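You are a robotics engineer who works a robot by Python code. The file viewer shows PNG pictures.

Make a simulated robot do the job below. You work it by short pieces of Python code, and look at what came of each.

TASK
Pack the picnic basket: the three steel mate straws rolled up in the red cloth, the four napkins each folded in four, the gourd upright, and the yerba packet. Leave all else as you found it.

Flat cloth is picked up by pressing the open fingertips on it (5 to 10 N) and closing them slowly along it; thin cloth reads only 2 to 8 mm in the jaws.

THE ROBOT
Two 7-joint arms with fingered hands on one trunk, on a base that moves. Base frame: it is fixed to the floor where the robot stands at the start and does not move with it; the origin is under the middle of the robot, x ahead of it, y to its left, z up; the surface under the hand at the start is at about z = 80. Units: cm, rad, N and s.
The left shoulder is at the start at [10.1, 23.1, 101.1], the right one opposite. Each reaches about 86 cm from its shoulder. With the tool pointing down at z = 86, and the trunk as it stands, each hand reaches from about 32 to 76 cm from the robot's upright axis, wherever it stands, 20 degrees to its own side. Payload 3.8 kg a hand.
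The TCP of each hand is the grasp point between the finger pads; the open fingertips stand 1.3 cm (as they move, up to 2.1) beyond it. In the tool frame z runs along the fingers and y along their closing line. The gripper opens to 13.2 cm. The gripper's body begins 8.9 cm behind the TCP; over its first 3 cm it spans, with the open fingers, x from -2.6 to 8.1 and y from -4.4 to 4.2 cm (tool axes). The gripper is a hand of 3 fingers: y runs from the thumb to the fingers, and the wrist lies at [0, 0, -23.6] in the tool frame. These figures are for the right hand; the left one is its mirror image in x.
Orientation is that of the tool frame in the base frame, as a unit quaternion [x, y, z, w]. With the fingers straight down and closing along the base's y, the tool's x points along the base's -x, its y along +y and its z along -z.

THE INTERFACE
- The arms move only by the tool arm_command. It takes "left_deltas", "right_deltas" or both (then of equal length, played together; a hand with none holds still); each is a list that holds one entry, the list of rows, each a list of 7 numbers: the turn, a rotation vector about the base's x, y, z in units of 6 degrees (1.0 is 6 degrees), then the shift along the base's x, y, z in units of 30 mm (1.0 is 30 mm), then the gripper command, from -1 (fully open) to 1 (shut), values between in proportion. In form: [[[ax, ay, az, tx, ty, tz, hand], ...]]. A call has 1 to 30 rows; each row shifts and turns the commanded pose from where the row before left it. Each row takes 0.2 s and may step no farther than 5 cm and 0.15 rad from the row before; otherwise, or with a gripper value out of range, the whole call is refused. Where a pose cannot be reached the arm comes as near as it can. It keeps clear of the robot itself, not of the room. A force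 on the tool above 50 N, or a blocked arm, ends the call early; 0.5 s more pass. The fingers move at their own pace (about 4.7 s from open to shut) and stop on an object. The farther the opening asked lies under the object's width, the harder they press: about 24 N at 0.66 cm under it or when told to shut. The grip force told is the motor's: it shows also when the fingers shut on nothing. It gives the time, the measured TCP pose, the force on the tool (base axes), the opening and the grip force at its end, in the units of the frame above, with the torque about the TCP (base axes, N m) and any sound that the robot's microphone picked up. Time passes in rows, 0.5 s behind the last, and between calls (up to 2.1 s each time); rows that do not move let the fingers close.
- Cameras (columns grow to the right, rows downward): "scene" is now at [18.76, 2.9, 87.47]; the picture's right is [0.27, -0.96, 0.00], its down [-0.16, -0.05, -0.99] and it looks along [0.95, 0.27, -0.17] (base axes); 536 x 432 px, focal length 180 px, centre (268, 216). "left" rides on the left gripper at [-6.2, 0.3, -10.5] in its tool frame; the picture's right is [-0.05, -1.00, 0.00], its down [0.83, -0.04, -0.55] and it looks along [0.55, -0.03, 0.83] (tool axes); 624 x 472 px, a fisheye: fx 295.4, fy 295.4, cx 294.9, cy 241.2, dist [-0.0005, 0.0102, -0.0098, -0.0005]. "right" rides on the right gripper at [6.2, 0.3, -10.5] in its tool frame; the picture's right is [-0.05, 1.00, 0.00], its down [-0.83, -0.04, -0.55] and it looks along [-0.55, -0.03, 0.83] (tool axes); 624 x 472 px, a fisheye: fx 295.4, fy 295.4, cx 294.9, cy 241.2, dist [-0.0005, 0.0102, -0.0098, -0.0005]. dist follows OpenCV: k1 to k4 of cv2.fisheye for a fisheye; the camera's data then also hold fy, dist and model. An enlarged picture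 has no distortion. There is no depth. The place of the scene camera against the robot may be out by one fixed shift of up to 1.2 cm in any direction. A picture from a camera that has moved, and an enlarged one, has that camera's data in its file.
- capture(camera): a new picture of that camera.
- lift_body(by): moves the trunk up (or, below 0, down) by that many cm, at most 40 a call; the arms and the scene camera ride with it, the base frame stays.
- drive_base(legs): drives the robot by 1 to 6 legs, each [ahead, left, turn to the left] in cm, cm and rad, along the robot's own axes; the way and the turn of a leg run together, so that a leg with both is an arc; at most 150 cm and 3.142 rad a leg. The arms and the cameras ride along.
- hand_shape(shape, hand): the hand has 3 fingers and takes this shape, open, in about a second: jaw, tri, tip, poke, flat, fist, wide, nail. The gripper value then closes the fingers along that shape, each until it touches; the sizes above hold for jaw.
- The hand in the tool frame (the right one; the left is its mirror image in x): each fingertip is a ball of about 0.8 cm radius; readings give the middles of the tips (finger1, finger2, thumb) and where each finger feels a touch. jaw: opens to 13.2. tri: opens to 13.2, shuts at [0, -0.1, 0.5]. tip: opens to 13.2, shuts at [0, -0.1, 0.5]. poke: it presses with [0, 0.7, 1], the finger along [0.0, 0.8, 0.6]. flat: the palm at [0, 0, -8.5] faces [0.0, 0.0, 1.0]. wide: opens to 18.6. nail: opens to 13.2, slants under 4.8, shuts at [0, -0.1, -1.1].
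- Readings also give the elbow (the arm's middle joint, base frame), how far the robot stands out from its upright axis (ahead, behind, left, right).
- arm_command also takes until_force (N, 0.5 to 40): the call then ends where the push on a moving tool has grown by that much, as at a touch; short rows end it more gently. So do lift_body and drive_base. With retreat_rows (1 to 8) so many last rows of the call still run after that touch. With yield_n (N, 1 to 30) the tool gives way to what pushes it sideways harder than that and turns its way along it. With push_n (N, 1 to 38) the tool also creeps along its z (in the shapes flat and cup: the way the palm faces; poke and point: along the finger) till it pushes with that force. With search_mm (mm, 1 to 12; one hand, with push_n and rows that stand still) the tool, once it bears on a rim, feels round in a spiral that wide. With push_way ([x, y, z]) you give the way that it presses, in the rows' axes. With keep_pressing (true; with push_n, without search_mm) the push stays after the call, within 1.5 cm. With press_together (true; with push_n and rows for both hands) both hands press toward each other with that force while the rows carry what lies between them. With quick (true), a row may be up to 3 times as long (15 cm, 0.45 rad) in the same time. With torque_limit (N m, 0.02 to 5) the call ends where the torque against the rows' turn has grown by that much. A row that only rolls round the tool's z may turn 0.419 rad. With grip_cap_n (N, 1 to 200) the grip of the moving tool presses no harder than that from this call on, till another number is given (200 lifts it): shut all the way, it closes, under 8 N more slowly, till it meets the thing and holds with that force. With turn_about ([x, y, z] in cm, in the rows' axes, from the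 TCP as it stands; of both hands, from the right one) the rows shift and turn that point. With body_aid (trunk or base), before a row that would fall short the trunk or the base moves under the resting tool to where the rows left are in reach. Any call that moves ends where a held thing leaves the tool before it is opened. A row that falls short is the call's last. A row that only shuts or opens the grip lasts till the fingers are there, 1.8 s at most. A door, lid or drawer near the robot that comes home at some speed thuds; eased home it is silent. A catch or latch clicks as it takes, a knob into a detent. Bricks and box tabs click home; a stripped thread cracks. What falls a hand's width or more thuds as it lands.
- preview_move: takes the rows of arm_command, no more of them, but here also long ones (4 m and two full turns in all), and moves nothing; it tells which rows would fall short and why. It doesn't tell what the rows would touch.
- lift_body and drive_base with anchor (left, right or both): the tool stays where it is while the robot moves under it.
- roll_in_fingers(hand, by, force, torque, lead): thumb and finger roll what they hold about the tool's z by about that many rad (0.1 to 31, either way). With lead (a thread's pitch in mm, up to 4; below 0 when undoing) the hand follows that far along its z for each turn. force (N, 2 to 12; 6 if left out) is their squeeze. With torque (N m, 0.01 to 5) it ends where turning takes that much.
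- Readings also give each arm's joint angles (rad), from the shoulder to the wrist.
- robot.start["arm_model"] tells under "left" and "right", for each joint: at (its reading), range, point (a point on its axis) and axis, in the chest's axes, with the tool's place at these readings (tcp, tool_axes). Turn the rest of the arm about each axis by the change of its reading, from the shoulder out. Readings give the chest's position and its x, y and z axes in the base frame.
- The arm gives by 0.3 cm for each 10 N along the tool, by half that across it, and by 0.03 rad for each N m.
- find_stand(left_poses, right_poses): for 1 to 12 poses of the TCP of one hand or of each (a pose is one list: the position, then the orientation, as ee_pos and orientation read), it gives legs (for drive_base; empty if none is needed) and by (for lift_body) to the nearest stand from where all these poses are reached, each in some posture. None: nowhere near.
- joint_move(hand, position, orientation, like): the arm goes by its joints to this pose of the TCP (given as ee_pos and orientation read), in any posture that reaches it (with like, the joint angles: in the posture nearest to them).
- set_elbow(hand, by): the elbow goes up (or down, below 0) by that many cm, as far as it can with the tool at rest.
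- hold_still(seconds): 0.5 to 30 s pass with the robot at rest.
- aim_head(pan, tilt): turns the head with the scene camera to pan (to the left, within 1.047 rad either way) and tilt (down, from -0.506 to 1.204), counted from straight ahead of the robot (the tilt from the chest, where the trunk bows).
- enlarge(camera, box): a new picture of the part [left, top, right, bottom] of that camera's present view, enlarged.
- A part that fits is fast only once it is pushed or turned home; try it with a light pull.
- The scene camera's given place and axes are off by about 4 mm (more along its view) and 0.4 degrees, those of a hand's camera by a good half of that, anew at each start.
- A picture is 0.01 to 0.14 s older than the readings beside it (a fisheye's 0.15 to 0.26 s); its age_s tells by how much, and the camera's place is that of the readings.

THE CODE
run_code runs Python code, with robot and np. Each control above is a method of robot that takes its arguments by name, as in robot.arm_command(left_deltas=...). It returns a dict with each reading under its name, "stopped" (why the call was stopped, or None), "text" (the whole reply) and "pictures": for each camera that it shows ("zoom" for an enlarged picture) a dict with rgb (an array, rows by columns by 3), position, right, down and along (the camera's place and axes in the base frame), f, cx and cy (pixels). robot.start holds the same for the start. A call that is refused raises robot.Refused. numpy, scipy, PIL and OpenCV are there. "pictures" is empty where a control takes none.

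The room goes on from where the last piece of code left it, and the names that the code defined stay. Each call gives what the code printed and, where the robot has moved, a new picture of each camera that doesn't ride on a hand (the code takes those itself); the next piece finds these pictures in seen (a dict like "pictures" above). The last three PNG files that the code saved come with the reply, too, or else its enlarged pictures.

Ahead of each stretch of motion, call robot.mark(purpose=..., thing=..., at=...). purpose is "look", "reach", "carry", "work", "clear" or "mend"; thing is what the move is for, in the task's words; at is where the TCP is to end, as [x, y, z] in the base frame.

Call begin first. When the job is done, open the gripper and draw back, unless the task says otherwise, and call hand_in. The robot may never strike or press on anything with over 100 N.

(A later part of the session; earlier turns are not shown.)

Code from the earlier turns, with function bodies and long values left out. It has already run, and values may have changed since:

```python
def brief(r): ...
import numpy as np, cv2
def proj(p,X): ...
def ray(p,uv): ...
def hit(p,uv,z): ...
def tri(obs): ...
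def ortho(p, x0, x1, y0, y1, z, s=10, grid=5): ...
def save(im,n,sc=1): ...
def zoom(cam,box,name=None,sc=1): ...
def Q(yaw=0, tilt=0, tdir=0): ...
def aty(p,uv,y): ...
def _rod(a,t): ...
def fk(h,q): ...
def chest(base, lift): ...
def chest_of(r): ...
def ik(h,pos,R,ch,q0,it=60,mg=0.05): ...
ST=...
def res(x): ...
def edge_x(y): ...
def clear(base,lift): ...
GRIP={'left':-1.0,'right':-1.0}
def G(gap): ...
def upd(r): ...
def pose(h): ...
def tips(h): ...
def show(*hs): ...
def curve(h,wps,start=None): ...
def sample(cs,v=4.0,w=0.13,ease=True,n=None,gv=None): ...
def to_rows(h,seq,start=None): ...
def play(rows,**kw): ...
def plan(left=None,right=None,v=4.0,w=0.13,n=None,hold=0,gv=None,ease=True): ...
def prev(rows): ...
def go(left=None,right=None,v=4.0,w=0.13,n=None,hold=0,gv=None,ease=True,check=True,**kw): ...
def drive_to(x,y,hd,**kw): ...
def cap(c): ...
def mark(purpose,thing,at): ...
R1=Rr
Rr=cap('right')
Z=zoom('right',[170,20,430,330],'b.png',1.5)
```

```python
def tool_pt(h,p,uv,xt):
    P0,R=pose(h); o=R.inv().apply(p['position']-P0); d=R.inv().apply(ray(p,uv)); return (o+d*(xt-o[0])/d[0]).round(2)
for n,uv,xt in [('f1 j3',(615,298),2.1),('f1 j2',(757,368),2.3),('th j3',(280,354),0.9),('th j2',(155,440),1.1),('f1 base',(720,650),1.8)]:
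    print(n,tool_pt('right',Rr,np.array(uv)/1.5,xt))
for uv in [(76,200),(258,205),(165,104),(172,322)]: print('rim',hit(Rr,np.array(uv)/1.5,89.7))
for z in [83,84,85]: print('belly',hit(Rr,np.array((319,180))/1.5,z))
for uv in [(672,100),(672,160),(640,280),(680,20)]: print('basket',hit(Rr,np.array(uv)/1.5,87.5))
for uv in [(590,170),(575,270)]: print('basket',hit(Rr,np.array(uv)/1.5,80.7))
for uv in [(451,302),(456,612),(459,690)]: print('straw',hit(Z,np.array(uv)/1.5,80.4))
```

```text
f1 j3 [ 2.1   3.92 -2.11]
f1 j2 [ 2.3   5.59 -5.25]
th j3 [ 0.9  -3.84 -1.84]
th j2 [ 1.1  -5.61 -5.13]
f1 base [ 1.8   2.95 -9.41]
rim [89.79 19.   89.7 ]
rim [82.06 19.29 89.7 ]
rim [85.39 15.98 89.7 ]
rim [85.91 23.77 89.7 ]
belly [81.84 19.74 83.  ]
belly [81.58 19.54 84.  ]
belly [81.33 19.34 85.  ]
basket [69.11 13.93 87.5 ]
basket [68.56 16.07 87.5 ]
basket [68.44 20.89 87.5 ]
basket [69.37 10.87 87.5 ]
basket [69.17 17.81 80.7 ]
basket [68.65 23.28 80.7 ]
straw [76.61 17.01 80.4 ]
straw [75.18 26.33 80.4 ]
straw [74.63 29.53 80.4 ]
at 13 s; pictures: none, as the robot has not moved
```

```python
Rg=Q(99,4,189)
mark('reach','steel mate straw',[75.65,24.7,79.8])
go(right=[((75.7,24.7,88.5),Rg,G(1.7)),((75.65,24.7,81.2),None,None)],v=2.5)
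r=go(right=[((75.65,24.7,79.0),None,None)],n=8,ease=False,until_force=3); show('right')
Rr=cap('right'); save(Rr['rgb'],'a.png',1.5)
```

```text
t 16.8 stopped: stopped in row 8 (right hand): the force on the tool changed by as much as was asked; the commanded pose now lies on the row's line, as far along as the tool got base [7.61, 13.97, 0.694] chest [11.13, 17.02, 106.21]
  right [75.72 24.72 79.49] z [-0.07 -0.01 -1.  ] y [-0.98 -0.16  0.07] F [0.9, -0.4, 3.1] gap 1.71 gf 0.1 nail q [ 1.66  1.25 -1.17  1.29  1.64 -1.53 -2.17]
    tips [[74.3, 23.26, 80.74], [73.9, 25.58, 80.74], [77.47, 24.98, 80.56]] {'right_touch': [None, None, [0.02, -1.77, -0.31]]}
  > right joints allow a turn about the tool's z of: [5.061, -0.698]
  > stopped in row 8 (right hand): the force on the tool changed by as much as was asked; the commanded pose now lies on the row's line, as far along as the tool got
at 17 s; pictures: scene, a.png
```

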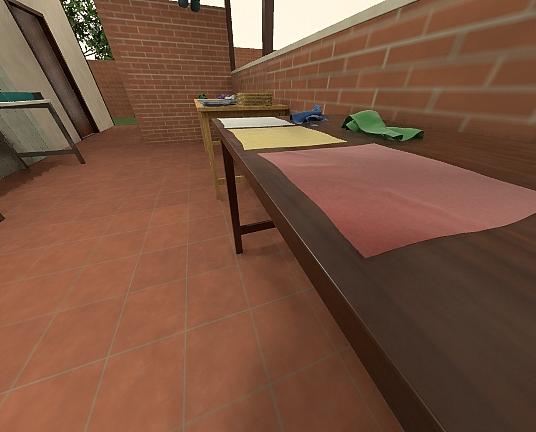

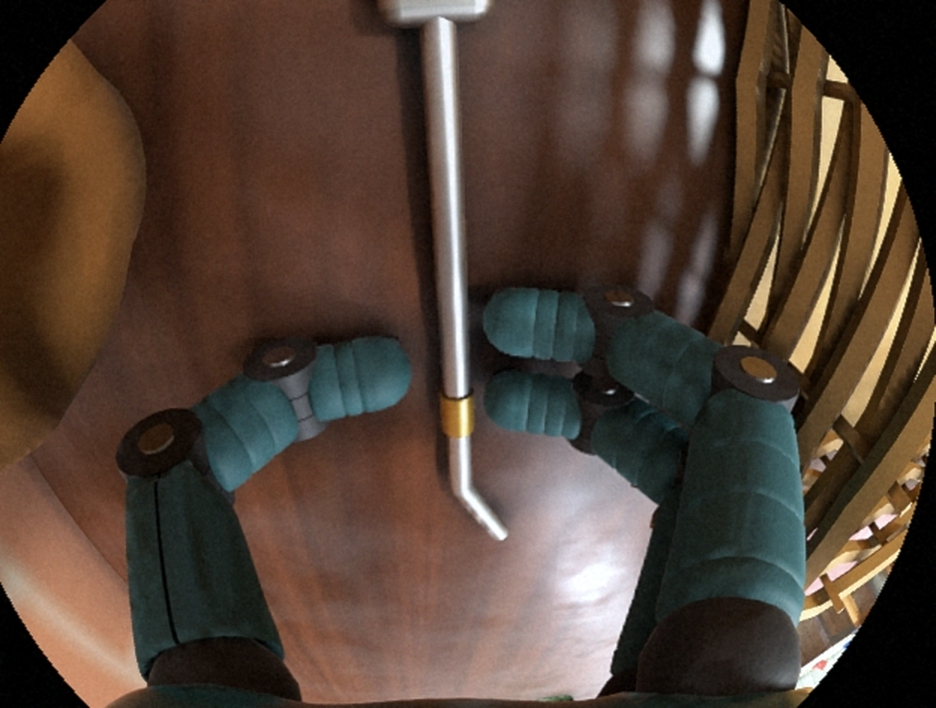

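```python
def still(h,g,n=1,**kw):
    hs=[h] if isinstance(h,str) else h
    return play({x:[[0,0,0,0,0,0,g]]*n for x in hs},**kw)
mark('reach','steel mate straw',pose('right')[0])
still('right',1.0,3,grip_cap_n=5,push_n=3); show('right')
p,R=pose('right')
mark('carry','steel mate straw',p+[0,0,3.2])
go(right=[(p+[0,0,3.2],None,None)],n=4,ease=False); show('right')
Rr=cap('right'); save(Rr['rgb'],'a.png',1.5)
```

```text
t 18.9 stopped: None base [7.61, 13.97, 0.694] chest [11.13, 17.02, 106.21]
  right [75.6  24.7  79.42] z [-0.07 -0.01 -1.  ] y [-0.98 -0.16  0.07] F [0.0, -0.4, 2.8] gap 0.15 gf 4.9 nail q [ 1.66  1.25 -1.16  1.3   1.64 -1.53 -2.17]
    tips [[75.07, 23.39, 80.67], [74.88, 25.8, 80.58], [76.75, 24.87, 80.54]] {'right_touch': [[1.21, 0.2, -0.8], [-1.13, 0.14, -0.73], [-0.01, -0.5, -0.9]]}
  > right joints allow a turn about the tool's z of: [5.061, -0.698]
t 20.2 stopped: None base [7.61, 13.97, 0.694] chest [11.16, 17.03, 106.2]
  right [75.65 24.67 82.43] z [-0.08 -0.01 -1.  ] y [-0.98 -0.16  0.08] F [0.0, 0.0, -0.2] gap 0.0 gf 5.5 nail q [ 1.7   1.27 -1.14  1.31  1.66 -1.59 -2.17]
    tips [[75.34, 23.46, 83.62], [74.94, 25.77, 83.59], [76.81, 24.84, 83.54]] {'right_touch': [[0.67, 0.02, -0.45], [-0.89, 0.06, -0.47], [-0.49, -0.59, -0.34]]}
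  > right joints allow a turn about the tool's z of: [5.061, -0.698]
at 20 s; pictures: scene, a.png
```

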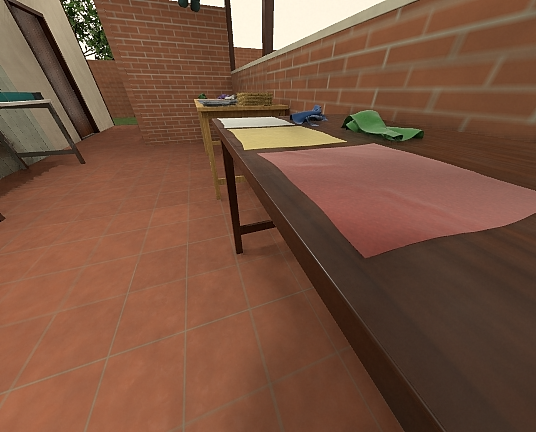

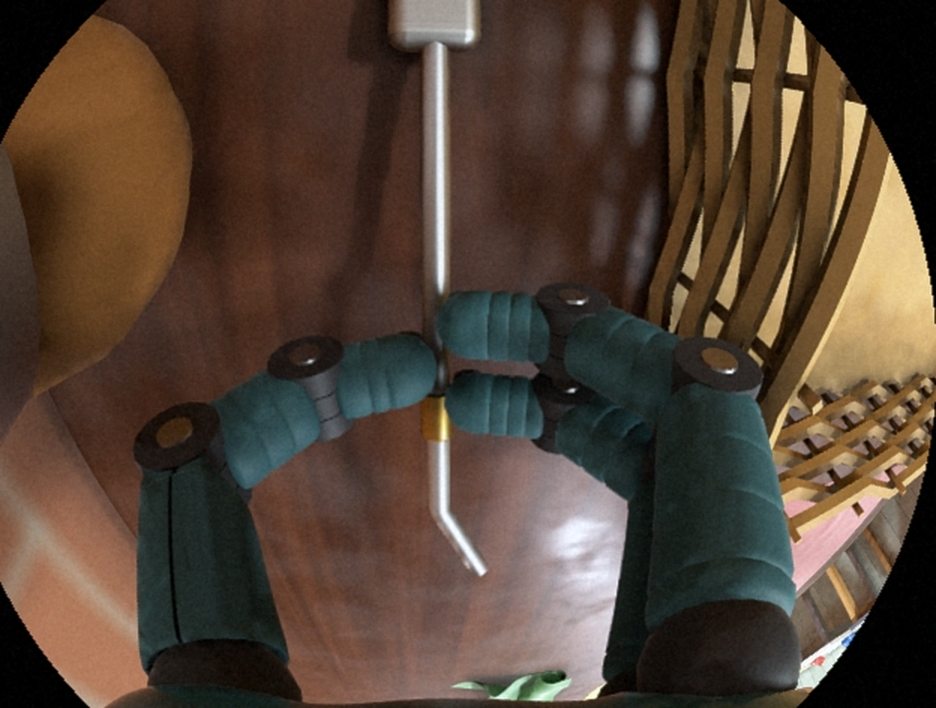

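```python
mark('carry','steel mate straw',[34.3,52.6,81.2])
r=go(right=[((76.2,33,86),Q(97,3,189),None),((72,44,87),Q(94),None),((50,52,86),Q(90),None),((34.3,52.6,81.6),Q(89),None)],v=3.0); show('right')
Rr=cap('right'); save(Rr['rgb'],'a.png',1.5)
Zx=zoom('scene',[230,120,536,280],'b.png',1.8)
```

```text
t 22.3 stopped: stopped in row 9 (right hand): the held thing left the tool; the commanded pose is now the measured one base [7.61, 13.97, 0.693] chest [11.11, 17.05, 106.26]
  right [70.09 45.49 87.03] z [ 0. -0. -1.] y [-1.   -0.06 -0.  ] F [0.3, 0.0, 0.1] gap 0.0 gf 4.4 nail q [ 1.99  0.7  -1.19  0.81  1.51 -1.67 -1.96]
    tips [[69.78, 44.31, 88.24], [69.66, 46.68, 88.23], [70.79, 45.55, 88.39]] {'right_touch': [[0.67, 0.02, -0.45], [-0.89, 0.06, -0.47], [-0.49, -0.59, -0.34]]}
  > right joints allow a turn about the tool's z of: [4.887, -1.047]
  > stopped in row 9 (right hand): the held thing left the tool; the commanded pose is now the measured one
at 22 s; pictures: scene, a.png, b.png
```

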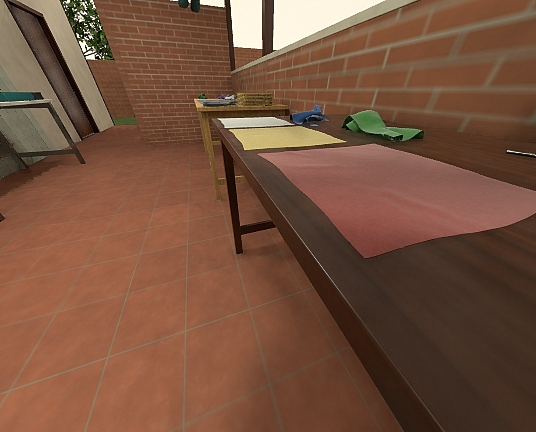

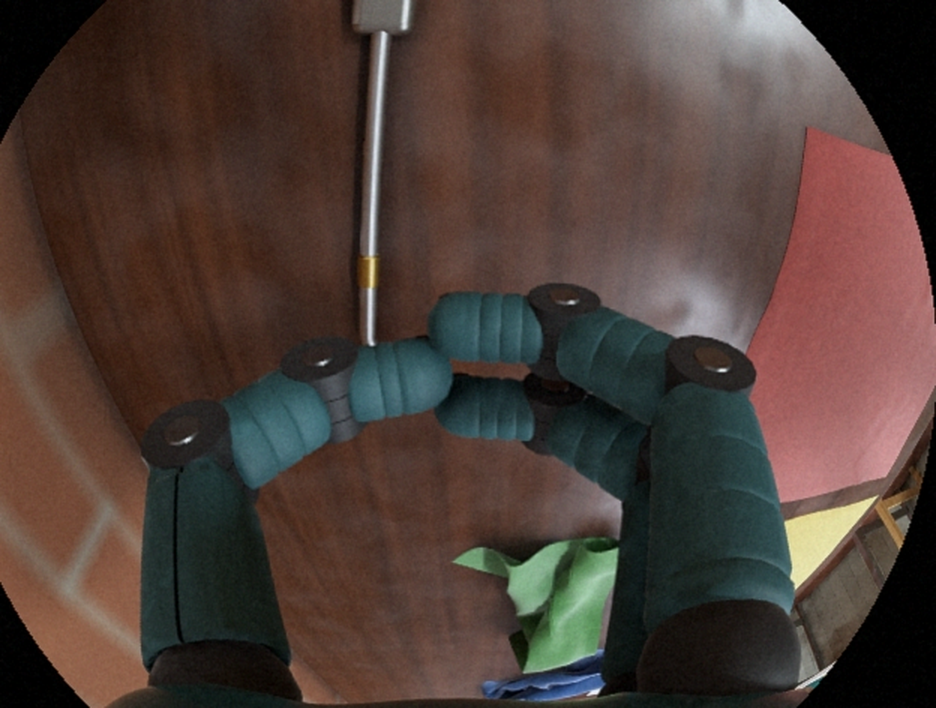

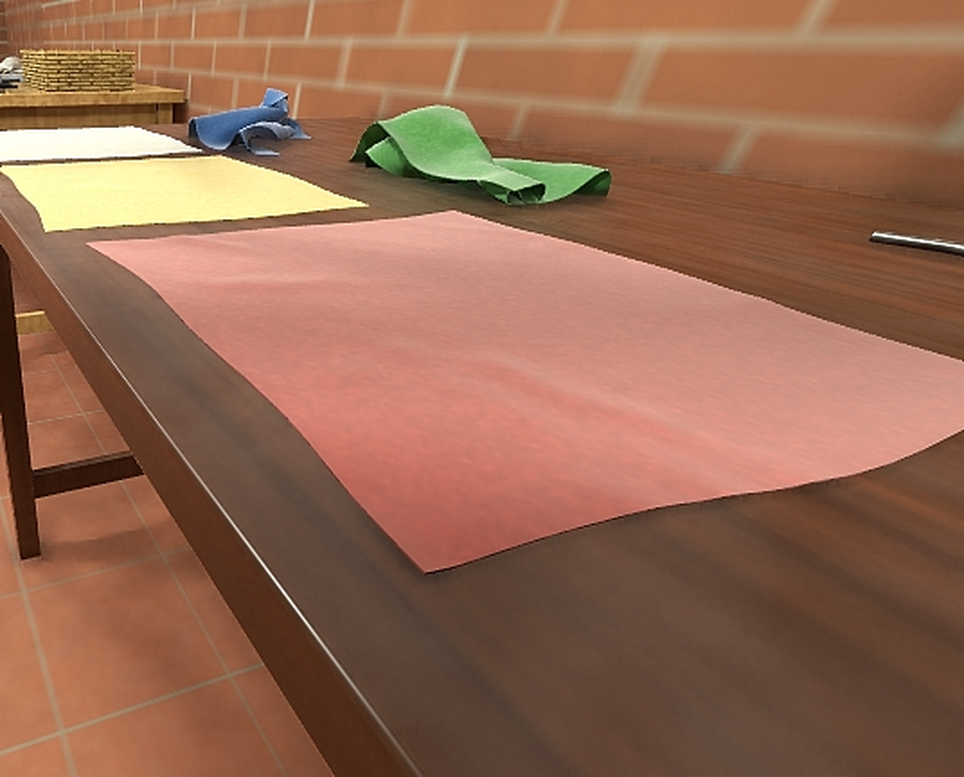

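```python
Z=zoom('right',[190,0,330,140],'a.png',1.4)
save(ortho(Z,66,80,28,46,80.5,s=50,grid=1),'b.png')
a=hit(Rr,np.array((380,32))/1.5,80.2); b=hit(Rr,np.array((368,272))/1.5,80.1); print(a,b,np.linalg.norm(b-a),np.degrees(np.arctan2(*(b-a)[[1,0]])))
```

```text
[72.39 36.48 80.2 ] [73.21 46.29 80.1 ] 9.850143171447721 85.21970907140565
at 22 s; pictures: a.png, b.png
```

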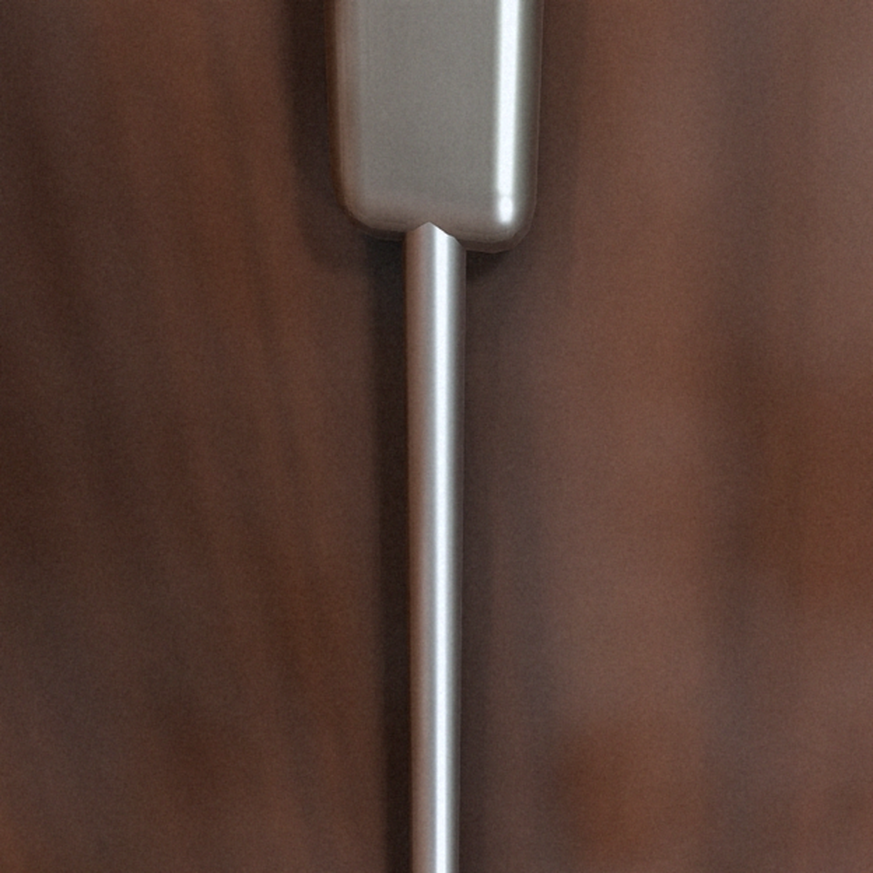

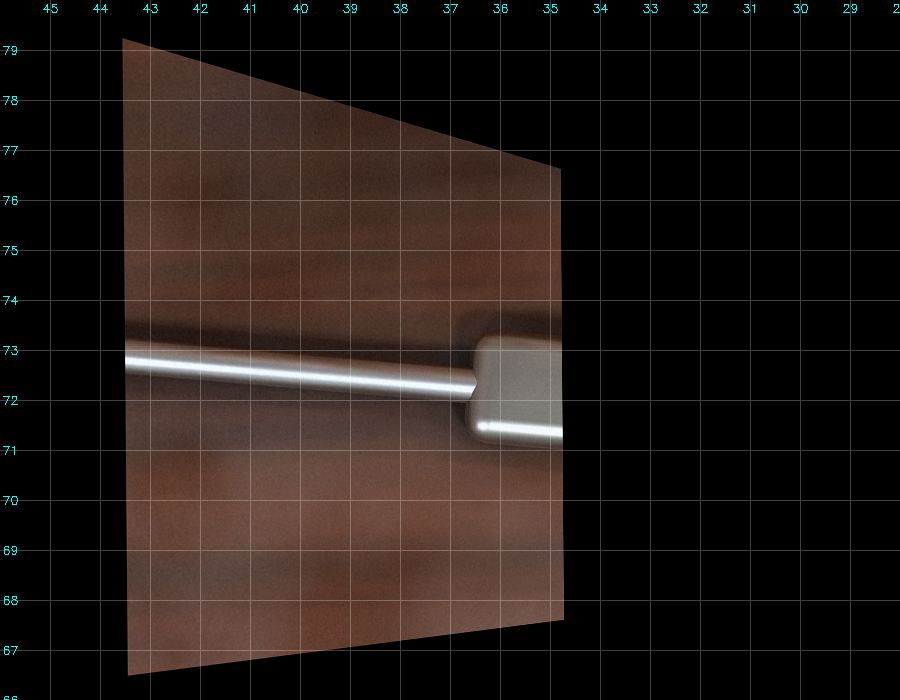

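```python
mark('mend','steel mate straw',[72.2,34.8,79.6])
go(right=[((71.8,37,86),Q(87),G(3.0)),((72.25,34.8,83),Q(85.2),G(3.1)),((72.25,34.8,80.6),None,None)],v=2.5,hold=1)
Rr=cap('right'); save(Rr['rgb'],'a.png',1.2)
r=go(right=[((72.25,34.8,78.9),None,None)],n=6,ease=False,until_force=3); show('right')
still('right',1.0,3,grip_cap_n=8,push_n=3); show('right')
p,R=pose('right')
go(right=[(p+[0,0,2.6],None,None)],n=4,ease=False,hold=3); show('right')
Rr=cap('right'); save(Rr['rgb'],'b.png',1.5)
```

```text
t 26.1 stopped: stopped in row 6 (right hand): the force on the tool changed by as much as was asked; the commanded pose now lies on the row's line, as far along as the tool got base [7.61, 13.97, 0.694] chest [11.13, 17.03, 106.27]
  right [72.2  34.84 79.39] z [-0.  0. -1.] y [-1.    0.08  0.  ] F [0.3, 0.2, 0.6] gap 3.1 gf 0.0 nail q [ 1.74  1.02 -1.16  1.25  1.51 -1.54 -1.75]
    tips [[69.84, 33.85, 80.44], [70.08, 36.17, 80.47], [74.71, 34.67, 80.56]] {'right_touch': [None, [-0.68, 1.96, -0.32], None]}
  > right joints allow a turn about the tool's z of: [4.712, -1.222]
  > stopped in row 6 (right hand): the force on the tool changed by as much as was asked; the commanded pose now lies on the row's line, as far along as the tool got
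t 27.8 stopped: None base [7.61, 13.97, 0.694] chest [11.1, 17.02, 106.28]
  right [72.18 34.86 79.32] z [-0.  0. -1.] y [-1.    0.08  0.  ] F [-1.6, -0.1, 4.6] gap 1.8 gf 7.7 nail q [ 1.74  1.02 -1.16  1.24  1.51 -1.54 -1.75]
    tips [[70.44, 33.8, 80.42], [70.75, 36.22, 80.42], [74.1, 34.67, 80.59]] {'right_touch': [[1.15, 1.33, -0.76], [-1.1, 1.12, -0.93], [-0.01, -1.32, -1.16]]}
  > right joints allow a turn about the tool's z of: [4.712, -1.222]
t 29.3 stopped: None base [7.61, 13.97, 0.694] chest [11.14, 17.03, 106.27]
  right [72.24 34.8  81.74] z [-0.  0. -1.] y [-1.    0.09  0.  ] F [-0.4, -0.1, -0.6] gap 1.77 gf 8.0 nail q [ 1.77  1.03 -1.14  1.25  1.52 -1.58 -1.75]
    tips [[70.5, 33.75, 82.84], [70.84, 36.2, 82.84], [74.16, 34.6, 83.01]] {'right_touch': [[1.23, 1.03, -1.05], [-1.13, 0.91, -1.14], [-0.01, -1.23, -1.18]]}
  > right joints allow a turn about the tool's z of: [4.712, -1.222]
at 29 s; pictures: scene, a.png, b.png
```

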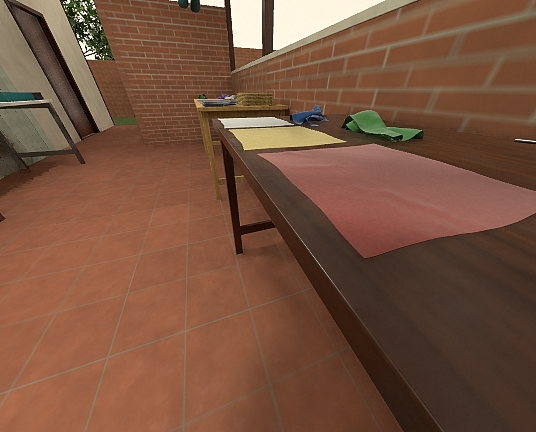

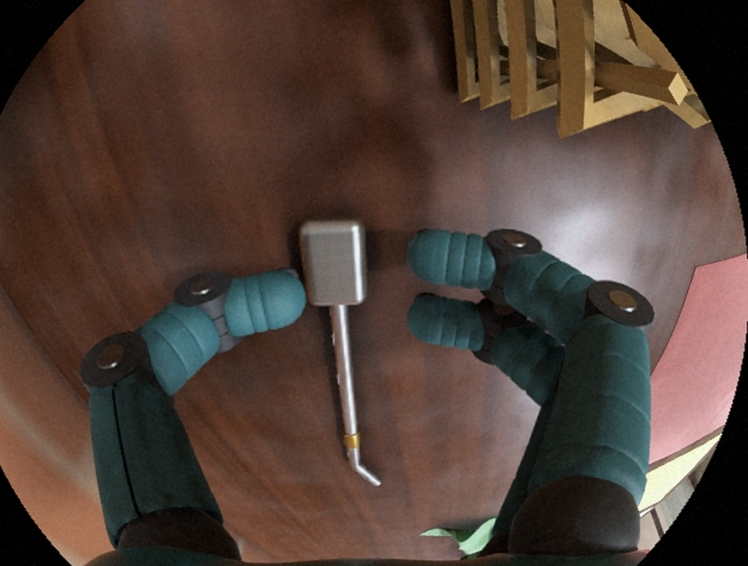

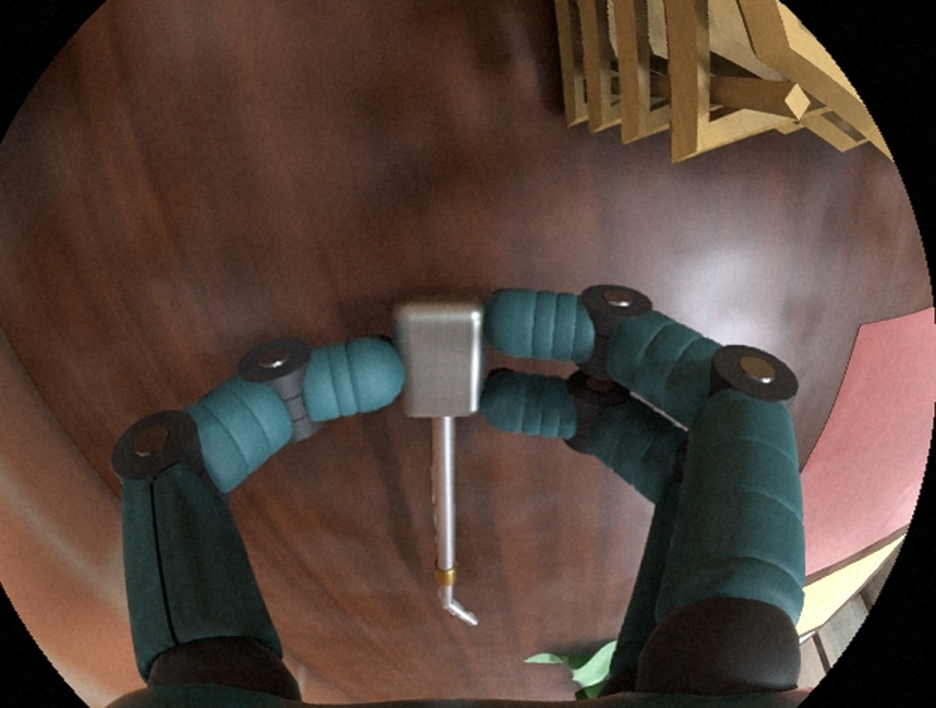

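```python
mark('carry','steel mate straw',[34.2,43.3,80.2])
r=go(right=[((66,40,84),Q(87),None),((45,43,84),Q(89),None),((34.2,43.3,82),None,None),((34.2,43.3,80.3),None,None)],v=3.5); show('right')
Rr=cap('right'); save(Rr['rgb'],'a.png',1.5)
Zx=zoom('scene',[230,120,536,280],'b.png',1.8)
save(ortho(Rr,20,60,30,70,79.9,s=20,grid=2),'c.png')
```

```text
t 32.5 stopped: None base [7.61, 13.97, 0.694] chest [11.16, 17.04, 106.23]
  right [34.14 43.25 80.34] z [ 0.  0. -1.] y [-1.    0.02 -0.  ] F [-0.1, 0.0, -0.1] gap 1.77 gf 7.7 nail q [ 1.87  0.52 -1.24  1.88  1.44 -1.64 -0.68]
    tips [[32.47, 42.07, 81.43], [32.64, 44.54, 81.44], [36.06, 43.18, 81.63]] {'right_touch': [[1.21, 0.88, -1.08], [-1.18, 0.85, -1.09], [0.08, -1.23, -1.21]]}
  > right joints allow a turn about the tool's z of: [3.665, -2.269]
at 33 s; pictures: scene, a.png, b.png, c.png
```

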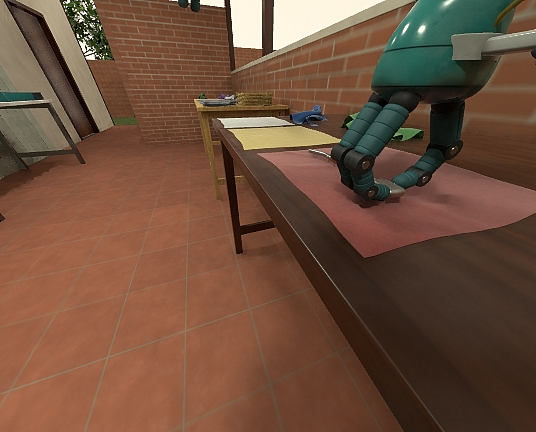

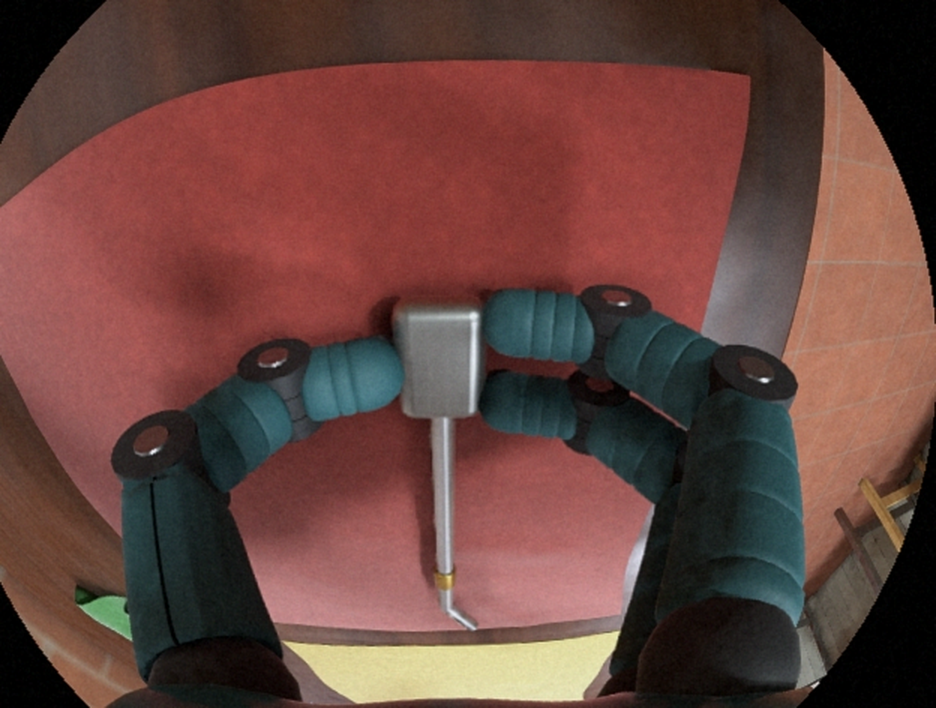

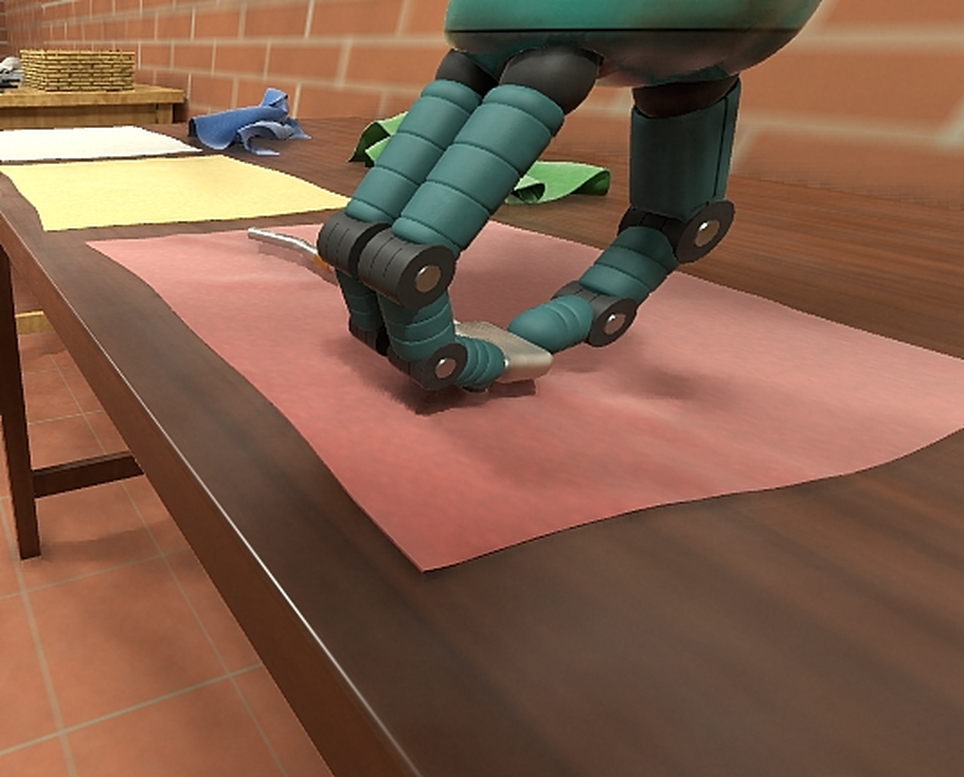

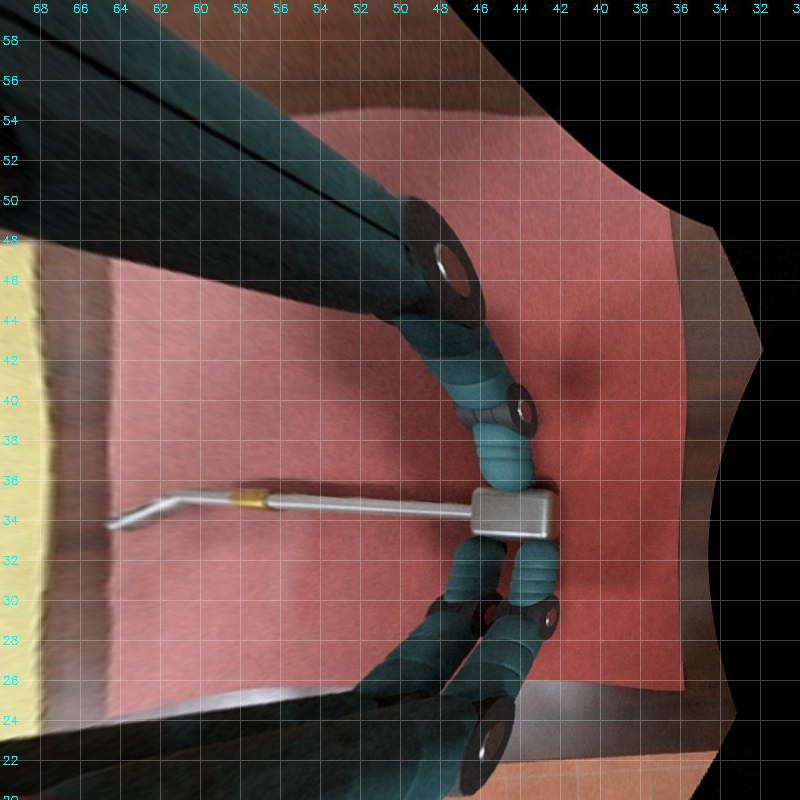

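```python
mark('carry','steel mate straw',[34.1,42.6,79.8])
go(right=[((34.1,42.6,79.8),None,None)],n=2)
mark('clear','steel mate straw',[34.1,42.6,79.8])
still('right',G(3.2),1)
mark('reach','second steel mate straw',[83,-15,90])
rows=plan(right=[((34.6,42.4,86),Q(85),None),((44,33,95),Q(50),None),((68,2,96),Q(-40),None),((83,-15,88),Q(-76),None)],v=4.5,w=0.145,hold=1)
print(prev(rows))
```

```text
(24, 'every row is in reach\nright fingertips at the last pose, as now bent (base frame): [[85.0, -13.3, 89.1], [85.6, -15.6, 89.0], [80.6, -15.6, 89.2]]')
at 35 s; pictures: scene
```

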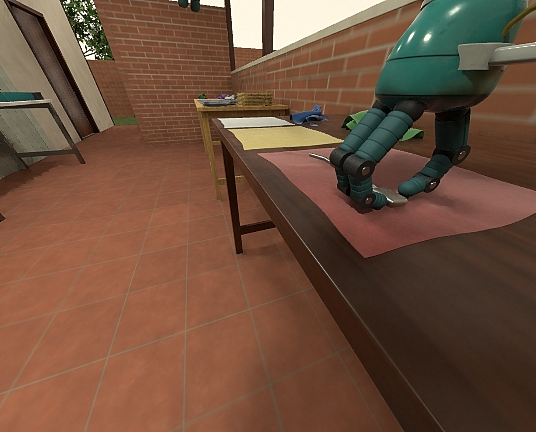

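```python
play(rows); show('right'); print(ST['right_elbow'])
Rr=cap('right'); save(Rr['rgb'],'a.png',1.5)
Z=zoom('right',[100,60,400,300])
save(ortho(Z,76,98,-22,-2,80.5,s=45,grid=1),'b.png')
```

```text
t 39.6 stopped: None base [7.61, 13.97, 0.694] chest [11.12, 17.03, 106.31]
  right [ 82.97 -15.07  87.96] z [-0.  0. -1.] y [0.97 0.25 0.  ] F [0.0, 0.3, 0.1] gap 3.01 gf 0.0 nail q [ 1.47  1.94 -1.33  1.09  2.01 -1.42 -0.04]
    tips [[84.92, -13.35, 89.01], [85.53, -15.67, 89.03], [80.53, -15.67, 89.16]] {'right_touch': [[1.14, 1.02, -1.11], [-1.12, 0.84, -1.16], [0.0, -1.21, -1.21]]}
  > right joints allow a turn about the tool's z of: [2.967, -2.967]
[53.52, -18.59, 114.69]
at 40 s; pictures: scene, a.png, b.png
```

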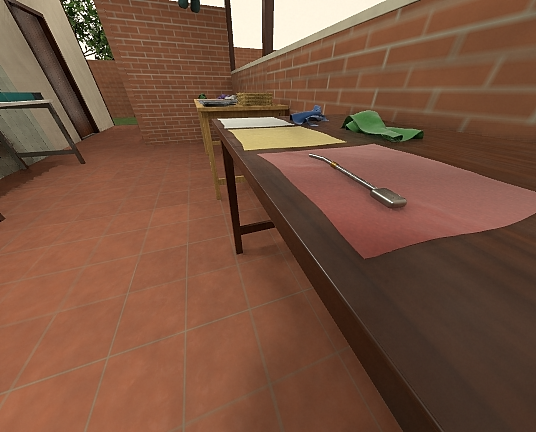

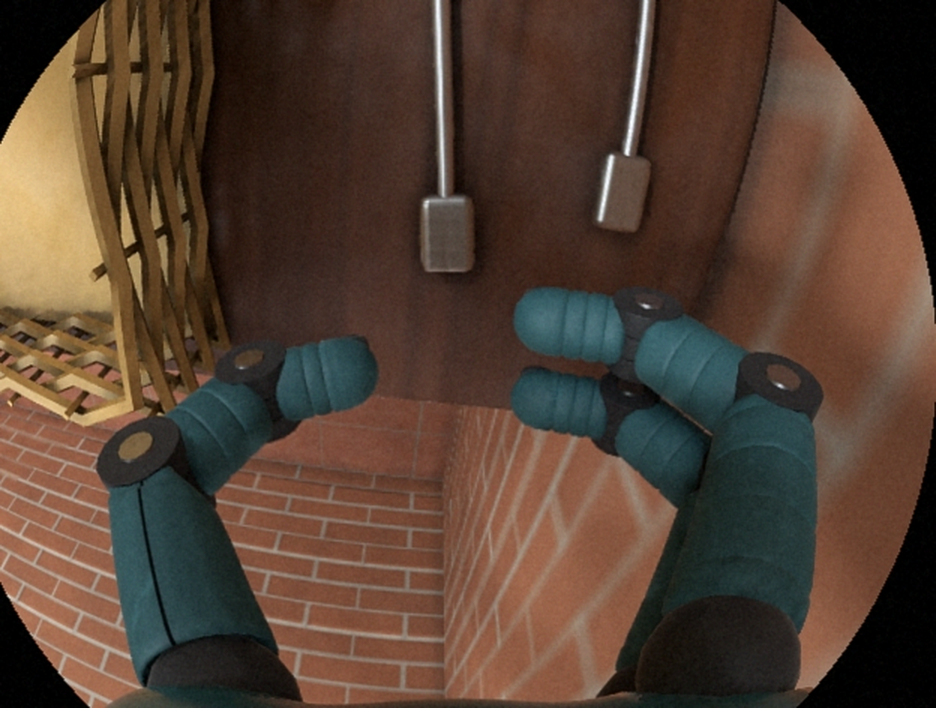

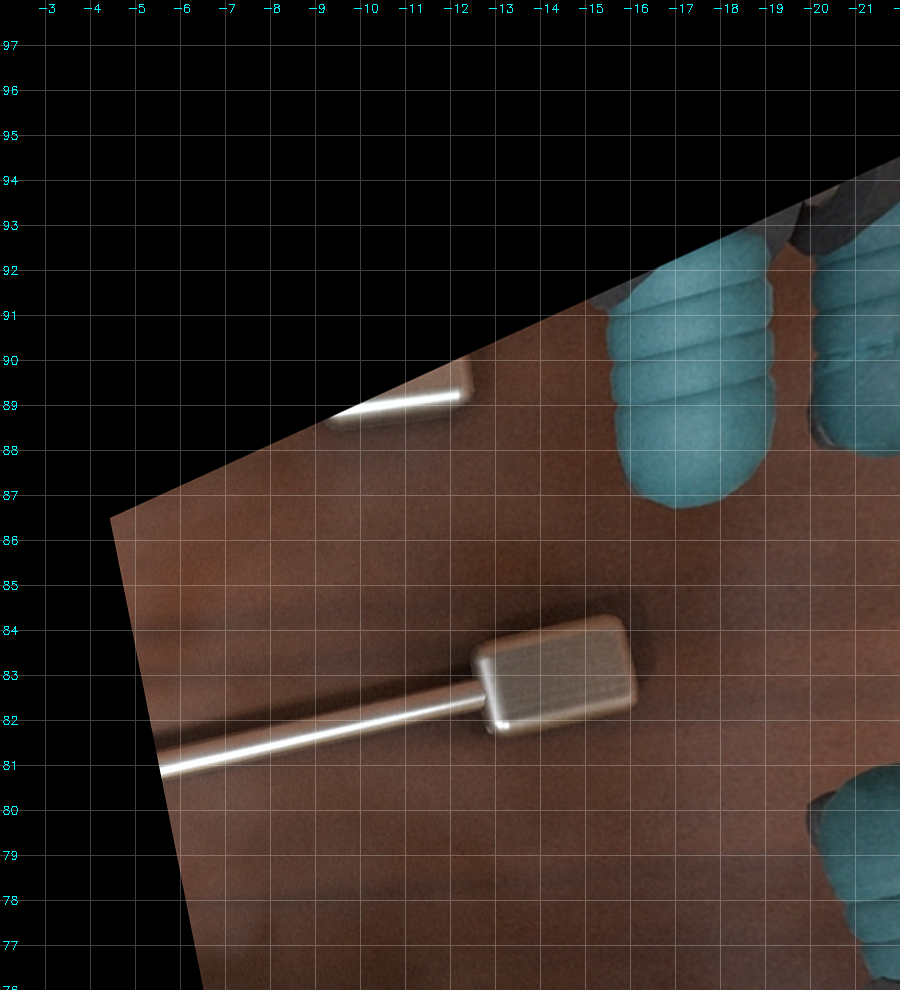

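```python
def upd(r):
    for k in list(ST):
        if 'touch' in k or 'sound' in k or 'mean' in k: del ST[k]
    for k,v in r.items():
        if k not in('pictures','text'): ST[k]=v
    ST['text']=r.get('text'); return r
s1=hit(Rr,np.array((624,192))/1.5,80.5); s1b=hit(Rr,np.array((647,5))/1.5,80.2); s1r=hit(Rr,np.array((629,153))/1.5,80.2); print(s1,s1r,s1b)
for uv in [(772,60),(745,180),(700,320)]: print('table back',hit(Rr,np.array(uv)/1.5,79.7))
mark('reach','second steel mate straw',[83,-14.4,79.4])
go(right=[((83.0,-14.4,84),Q(-77),G(3.2)),((83.0,-14.4,80.5),None,None)],v=3)
r=go(right=[((83.0,-14.4,78.7),None,None)],n=6,ease=False,until_force=3); show('right')
still('right',1.0,2,grip_cap_n=8,push_n=3); show('right')
p,R=pose('right')
mark('carry','second steel mate straw',[32.2,57.5,80.6])
go(right=[(p+[0,0,3],None,None)],n=3,ease=False); show('right')
Rr=cap('right'); save(Rr['rgb'],'b.png',1.2)
```

```text
[ 89.88 -10.68  80.5 ] [89.69 -8.99 80.2 ] [88.76 -2.37 80.2 ]
table back [95.91 -1.57 79.7 ]
table back [96.36 -8.   79.7 ]
table back [ 97.15 -15.8   79.7 ]
t 42.4 stopped: stopped in row 5 (right hand): the force on the tool changed by as much as was asked; the commanded pose now lies on the row's line, as far along as the tool got base [7.61, 13.97, 0.694] chest [11.12, 17.03, 106.31]
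  right [ 82.98 -14.38  79.41] z [-0.  0. -1.] y [0.97 0.23 0.  ] F [0.0, -0.3, 0.7] gap 3.04 gf 0.1 nail q [ 1.33  1.87 -1.41  1.12  2.1  -1.2  -0.02]
    tips [[84.97, -12.7, 80.46], [85.52, -15.03, 80.48], [80.53, -14.93, 80.61]] {}
  > right joints allow a turn about the tool's z of: [2.967, -2.967]
  > stopped in row 5 (right hand): the force on the tool changed by as much as was asked; the commanded pose now lies on the row's line, as far along as the tool got
t 43.9 stopped: None base [7.61, 13.97, 0.694] chest [11.11, 17.03, 106.31]
  right [ 83.03 -14.36  79.35] z [ 0.  0. -1.] y [0.97 0.23 0.  ] F [0.6, 0.1, 2.5] gap 1.89 gf 8.4 nail q [ 1.33  1.87 -1.41  1.11  2.1  -1.19 -0.02]
    tips [[84.31, -12.78, 80.48], [84.91, -15.14, 80.4], [81.18, -14.79, 80.58]] {'right_touch': [[1.09, 1.2, -0.88], [-1.18, 1.16, -1.01], [0.02, -1.19, -1.35]]}
  > right joints allow a turn about the tool's z of: [2.967, -2.967]
t 45.0 stopped: None base [7.61, 13.97, 0.694] chest [11.13, 17.02, 106.31]
  right [ 82.97 -14.47  82.26] z [-0.  0. -1.] y [ 0.97  0.23 -0.  ] F [-0.1, -0.1, -0.6] gap 1.77 gf 7.9 nail q [ 1.36  1.9  -1.37  1.12  2.07 -1.26 -0.01]
    tips [[84.26, -12.89, 83.38], [84.85, -15.32, 83.3], [81.1, -14.9, 83.46]] {'right_touch': [[1.26, 0.98, -1.13], [-1.21, 1.07, -1.05], [0.01, -1.22, -1.21]]}
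  > right joints allow a turn about the tool's z of: [2.967, -2.967]
at 45 s; pictures: scene, b.png
```

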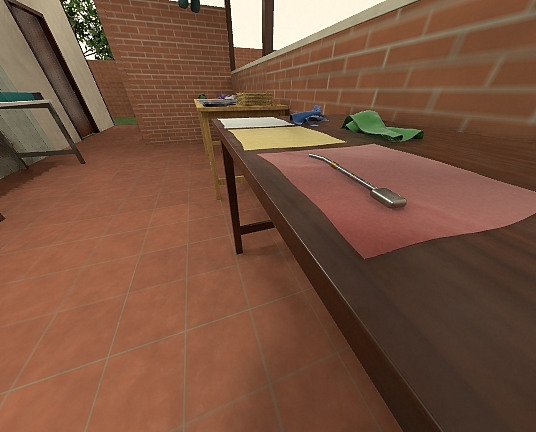

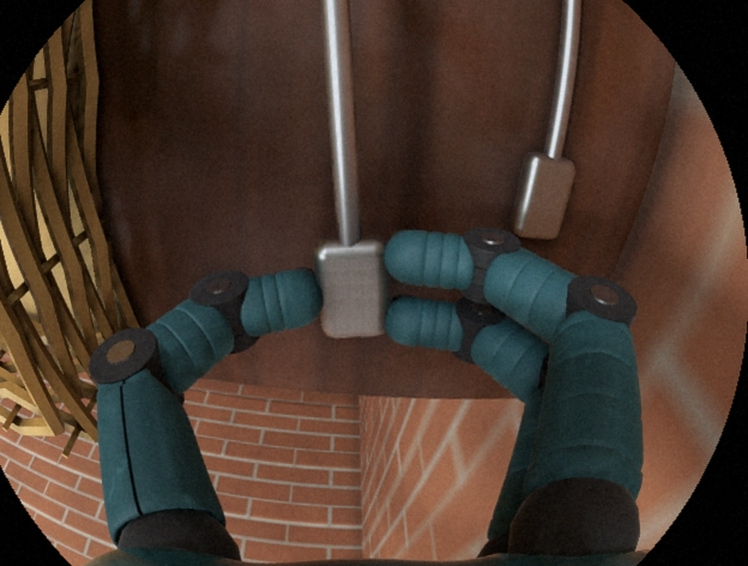

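```python
mark('carry','second steel mate straw',[32.3,57.6,82])
r=go(right=[((81.5,-12.5,91),Q(-74),None),((73,5,94),Q(-40),None),((58,38,94),Q(30),None),((38,56,89),Q(85),None),((32.3,57.6,82.2),Q(89),None)],v=4.0,w=0.13); show('right')
Rr=cap('right'); save(Rr['rgb'],'a.png',1.5)
Zx=zoom('scene',[230,100,536,280],'b.png',1.8)
```

```text
t 51.0 stopped: None base [7.61, 13.97, 0.694] chest [11.12, 17.04, 106.3]
  right [32.31 57.7  82.15] z [ 0.  0. -1.] y [-1.    0.03 -0.  ] F [-0.1, 0.0, -0.4] gap 1.8 gf 8.5 nail q [ 2.07  0.15 -1.28  1.13  1.51 -1.58 -1.  ]
    tips [[30.67, 56.49, 83.27], [30.7, 58.99, 83.19], [34.23, 57.64, 83.35]] {'right_touch': [[1.15, 0.89, -1.06], [-1.24, 1.04, -1.07], [-0.04, -1.17, -1.24]]}
  > right joints allow a turn about the tool's z of: [4.014, -1.92]
at 51 s; pictures: scene, a.png, b.png
```

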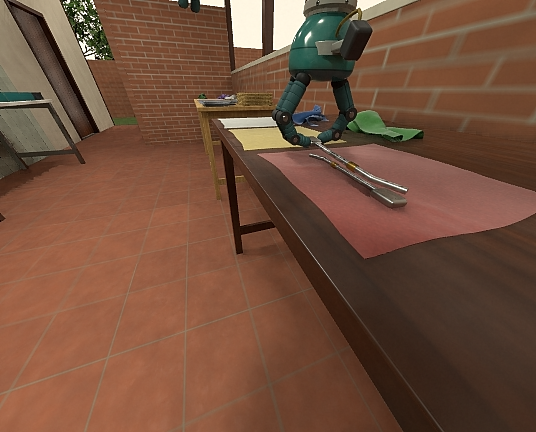

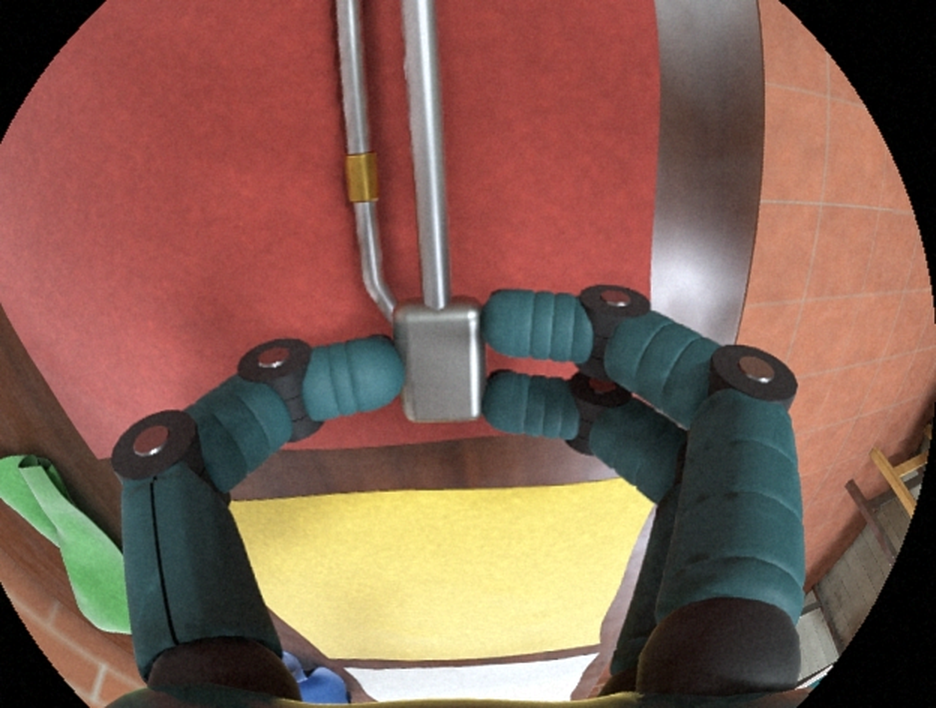

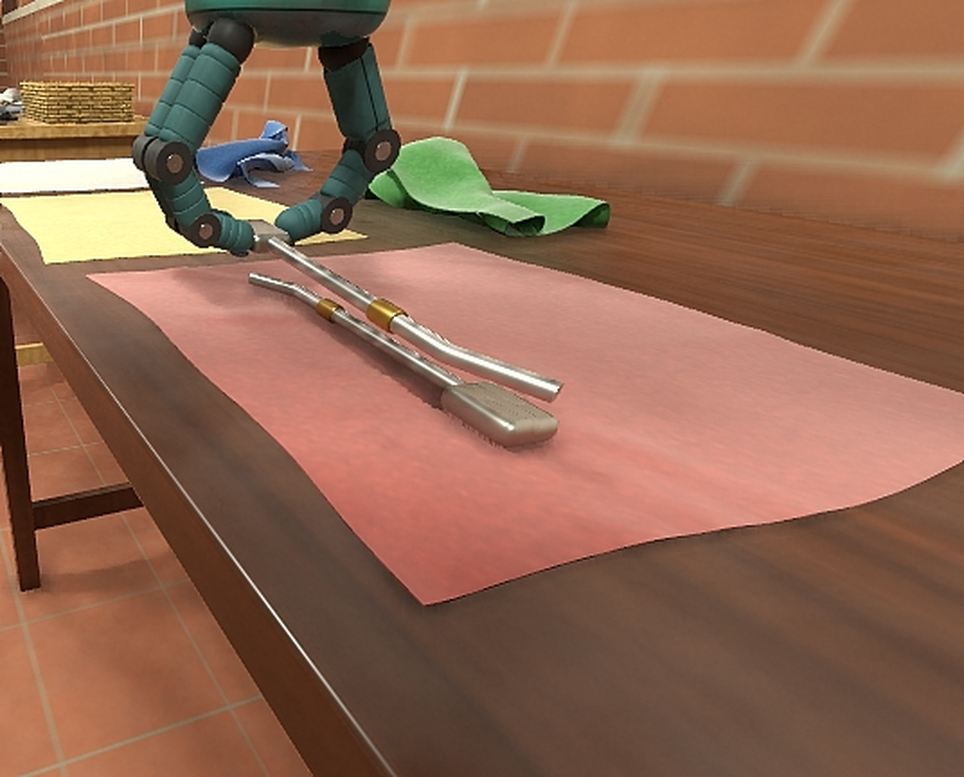

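```python
mark('carry','second steel mate straw',[32.2,57.7,80.6])
go(right=[((32.2,57.7,80.6),None,None)],n=3)
mark('clear','second steel mate straw',[36,55,90])
still('right',G(3.0),1)
go(right=[((32.4,57.5,85),None,None),((40,50,94),Q(65),None)],v=4.5)
mark('reach','third steel mate straw',[87,-10.7,90])
upd(robot.hand_shape(shape='jaw',hand='right')); GRIP['right']=-1.0
Rr=cap('right'); save(ortho(Rr,20,60,30,70,80.2,s=20,grid=2),'c.png')
go(right=[((60,22,96),Q(0),G(7)),((78,-4,95),Q(-60),G(4.5)),((87.5,-10.9,88),Q(-82),G(4.5))],v=4.5,w=0.145,hold=1); show('right'); print(ST['right_fingertips'])
Rr=cap('right'); save(Rr['rgb'],'a.png',1.5)
save(ortho(Rr,78,100,-22,4,80.5,s=35,grid=1),'b.png')
```

```text
t 60.5 stopped: None base [7.61, 13.97, 0.694] chest [11.13, 17.01, 106.33]
  right [ 87.42 -10.94  87.93] z [-0.  0. -1.] y [ 0.99  0.14 -0.  ] F [0.0, -0.2, 0.3] gap 4.5 gf 0.0 jaw q [ 1.64  1.72 -1.36  0.81  1.9  -1.53  0.04]
    tips [[90.27, -9.29, 87.45], [90.67, -11.72, 87.43], [84.34, -11.39, 87.54]] {}
  > right joints allow a turn about the tool's z of: [2.967, -2.967]
[[1.23, 3.05, 0.48], [-1.23, 3.11, 0.49], [-0.01, -3.11, 0.39]]
at 61 s; pictures: scene, c.png, a.png, b.png
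```

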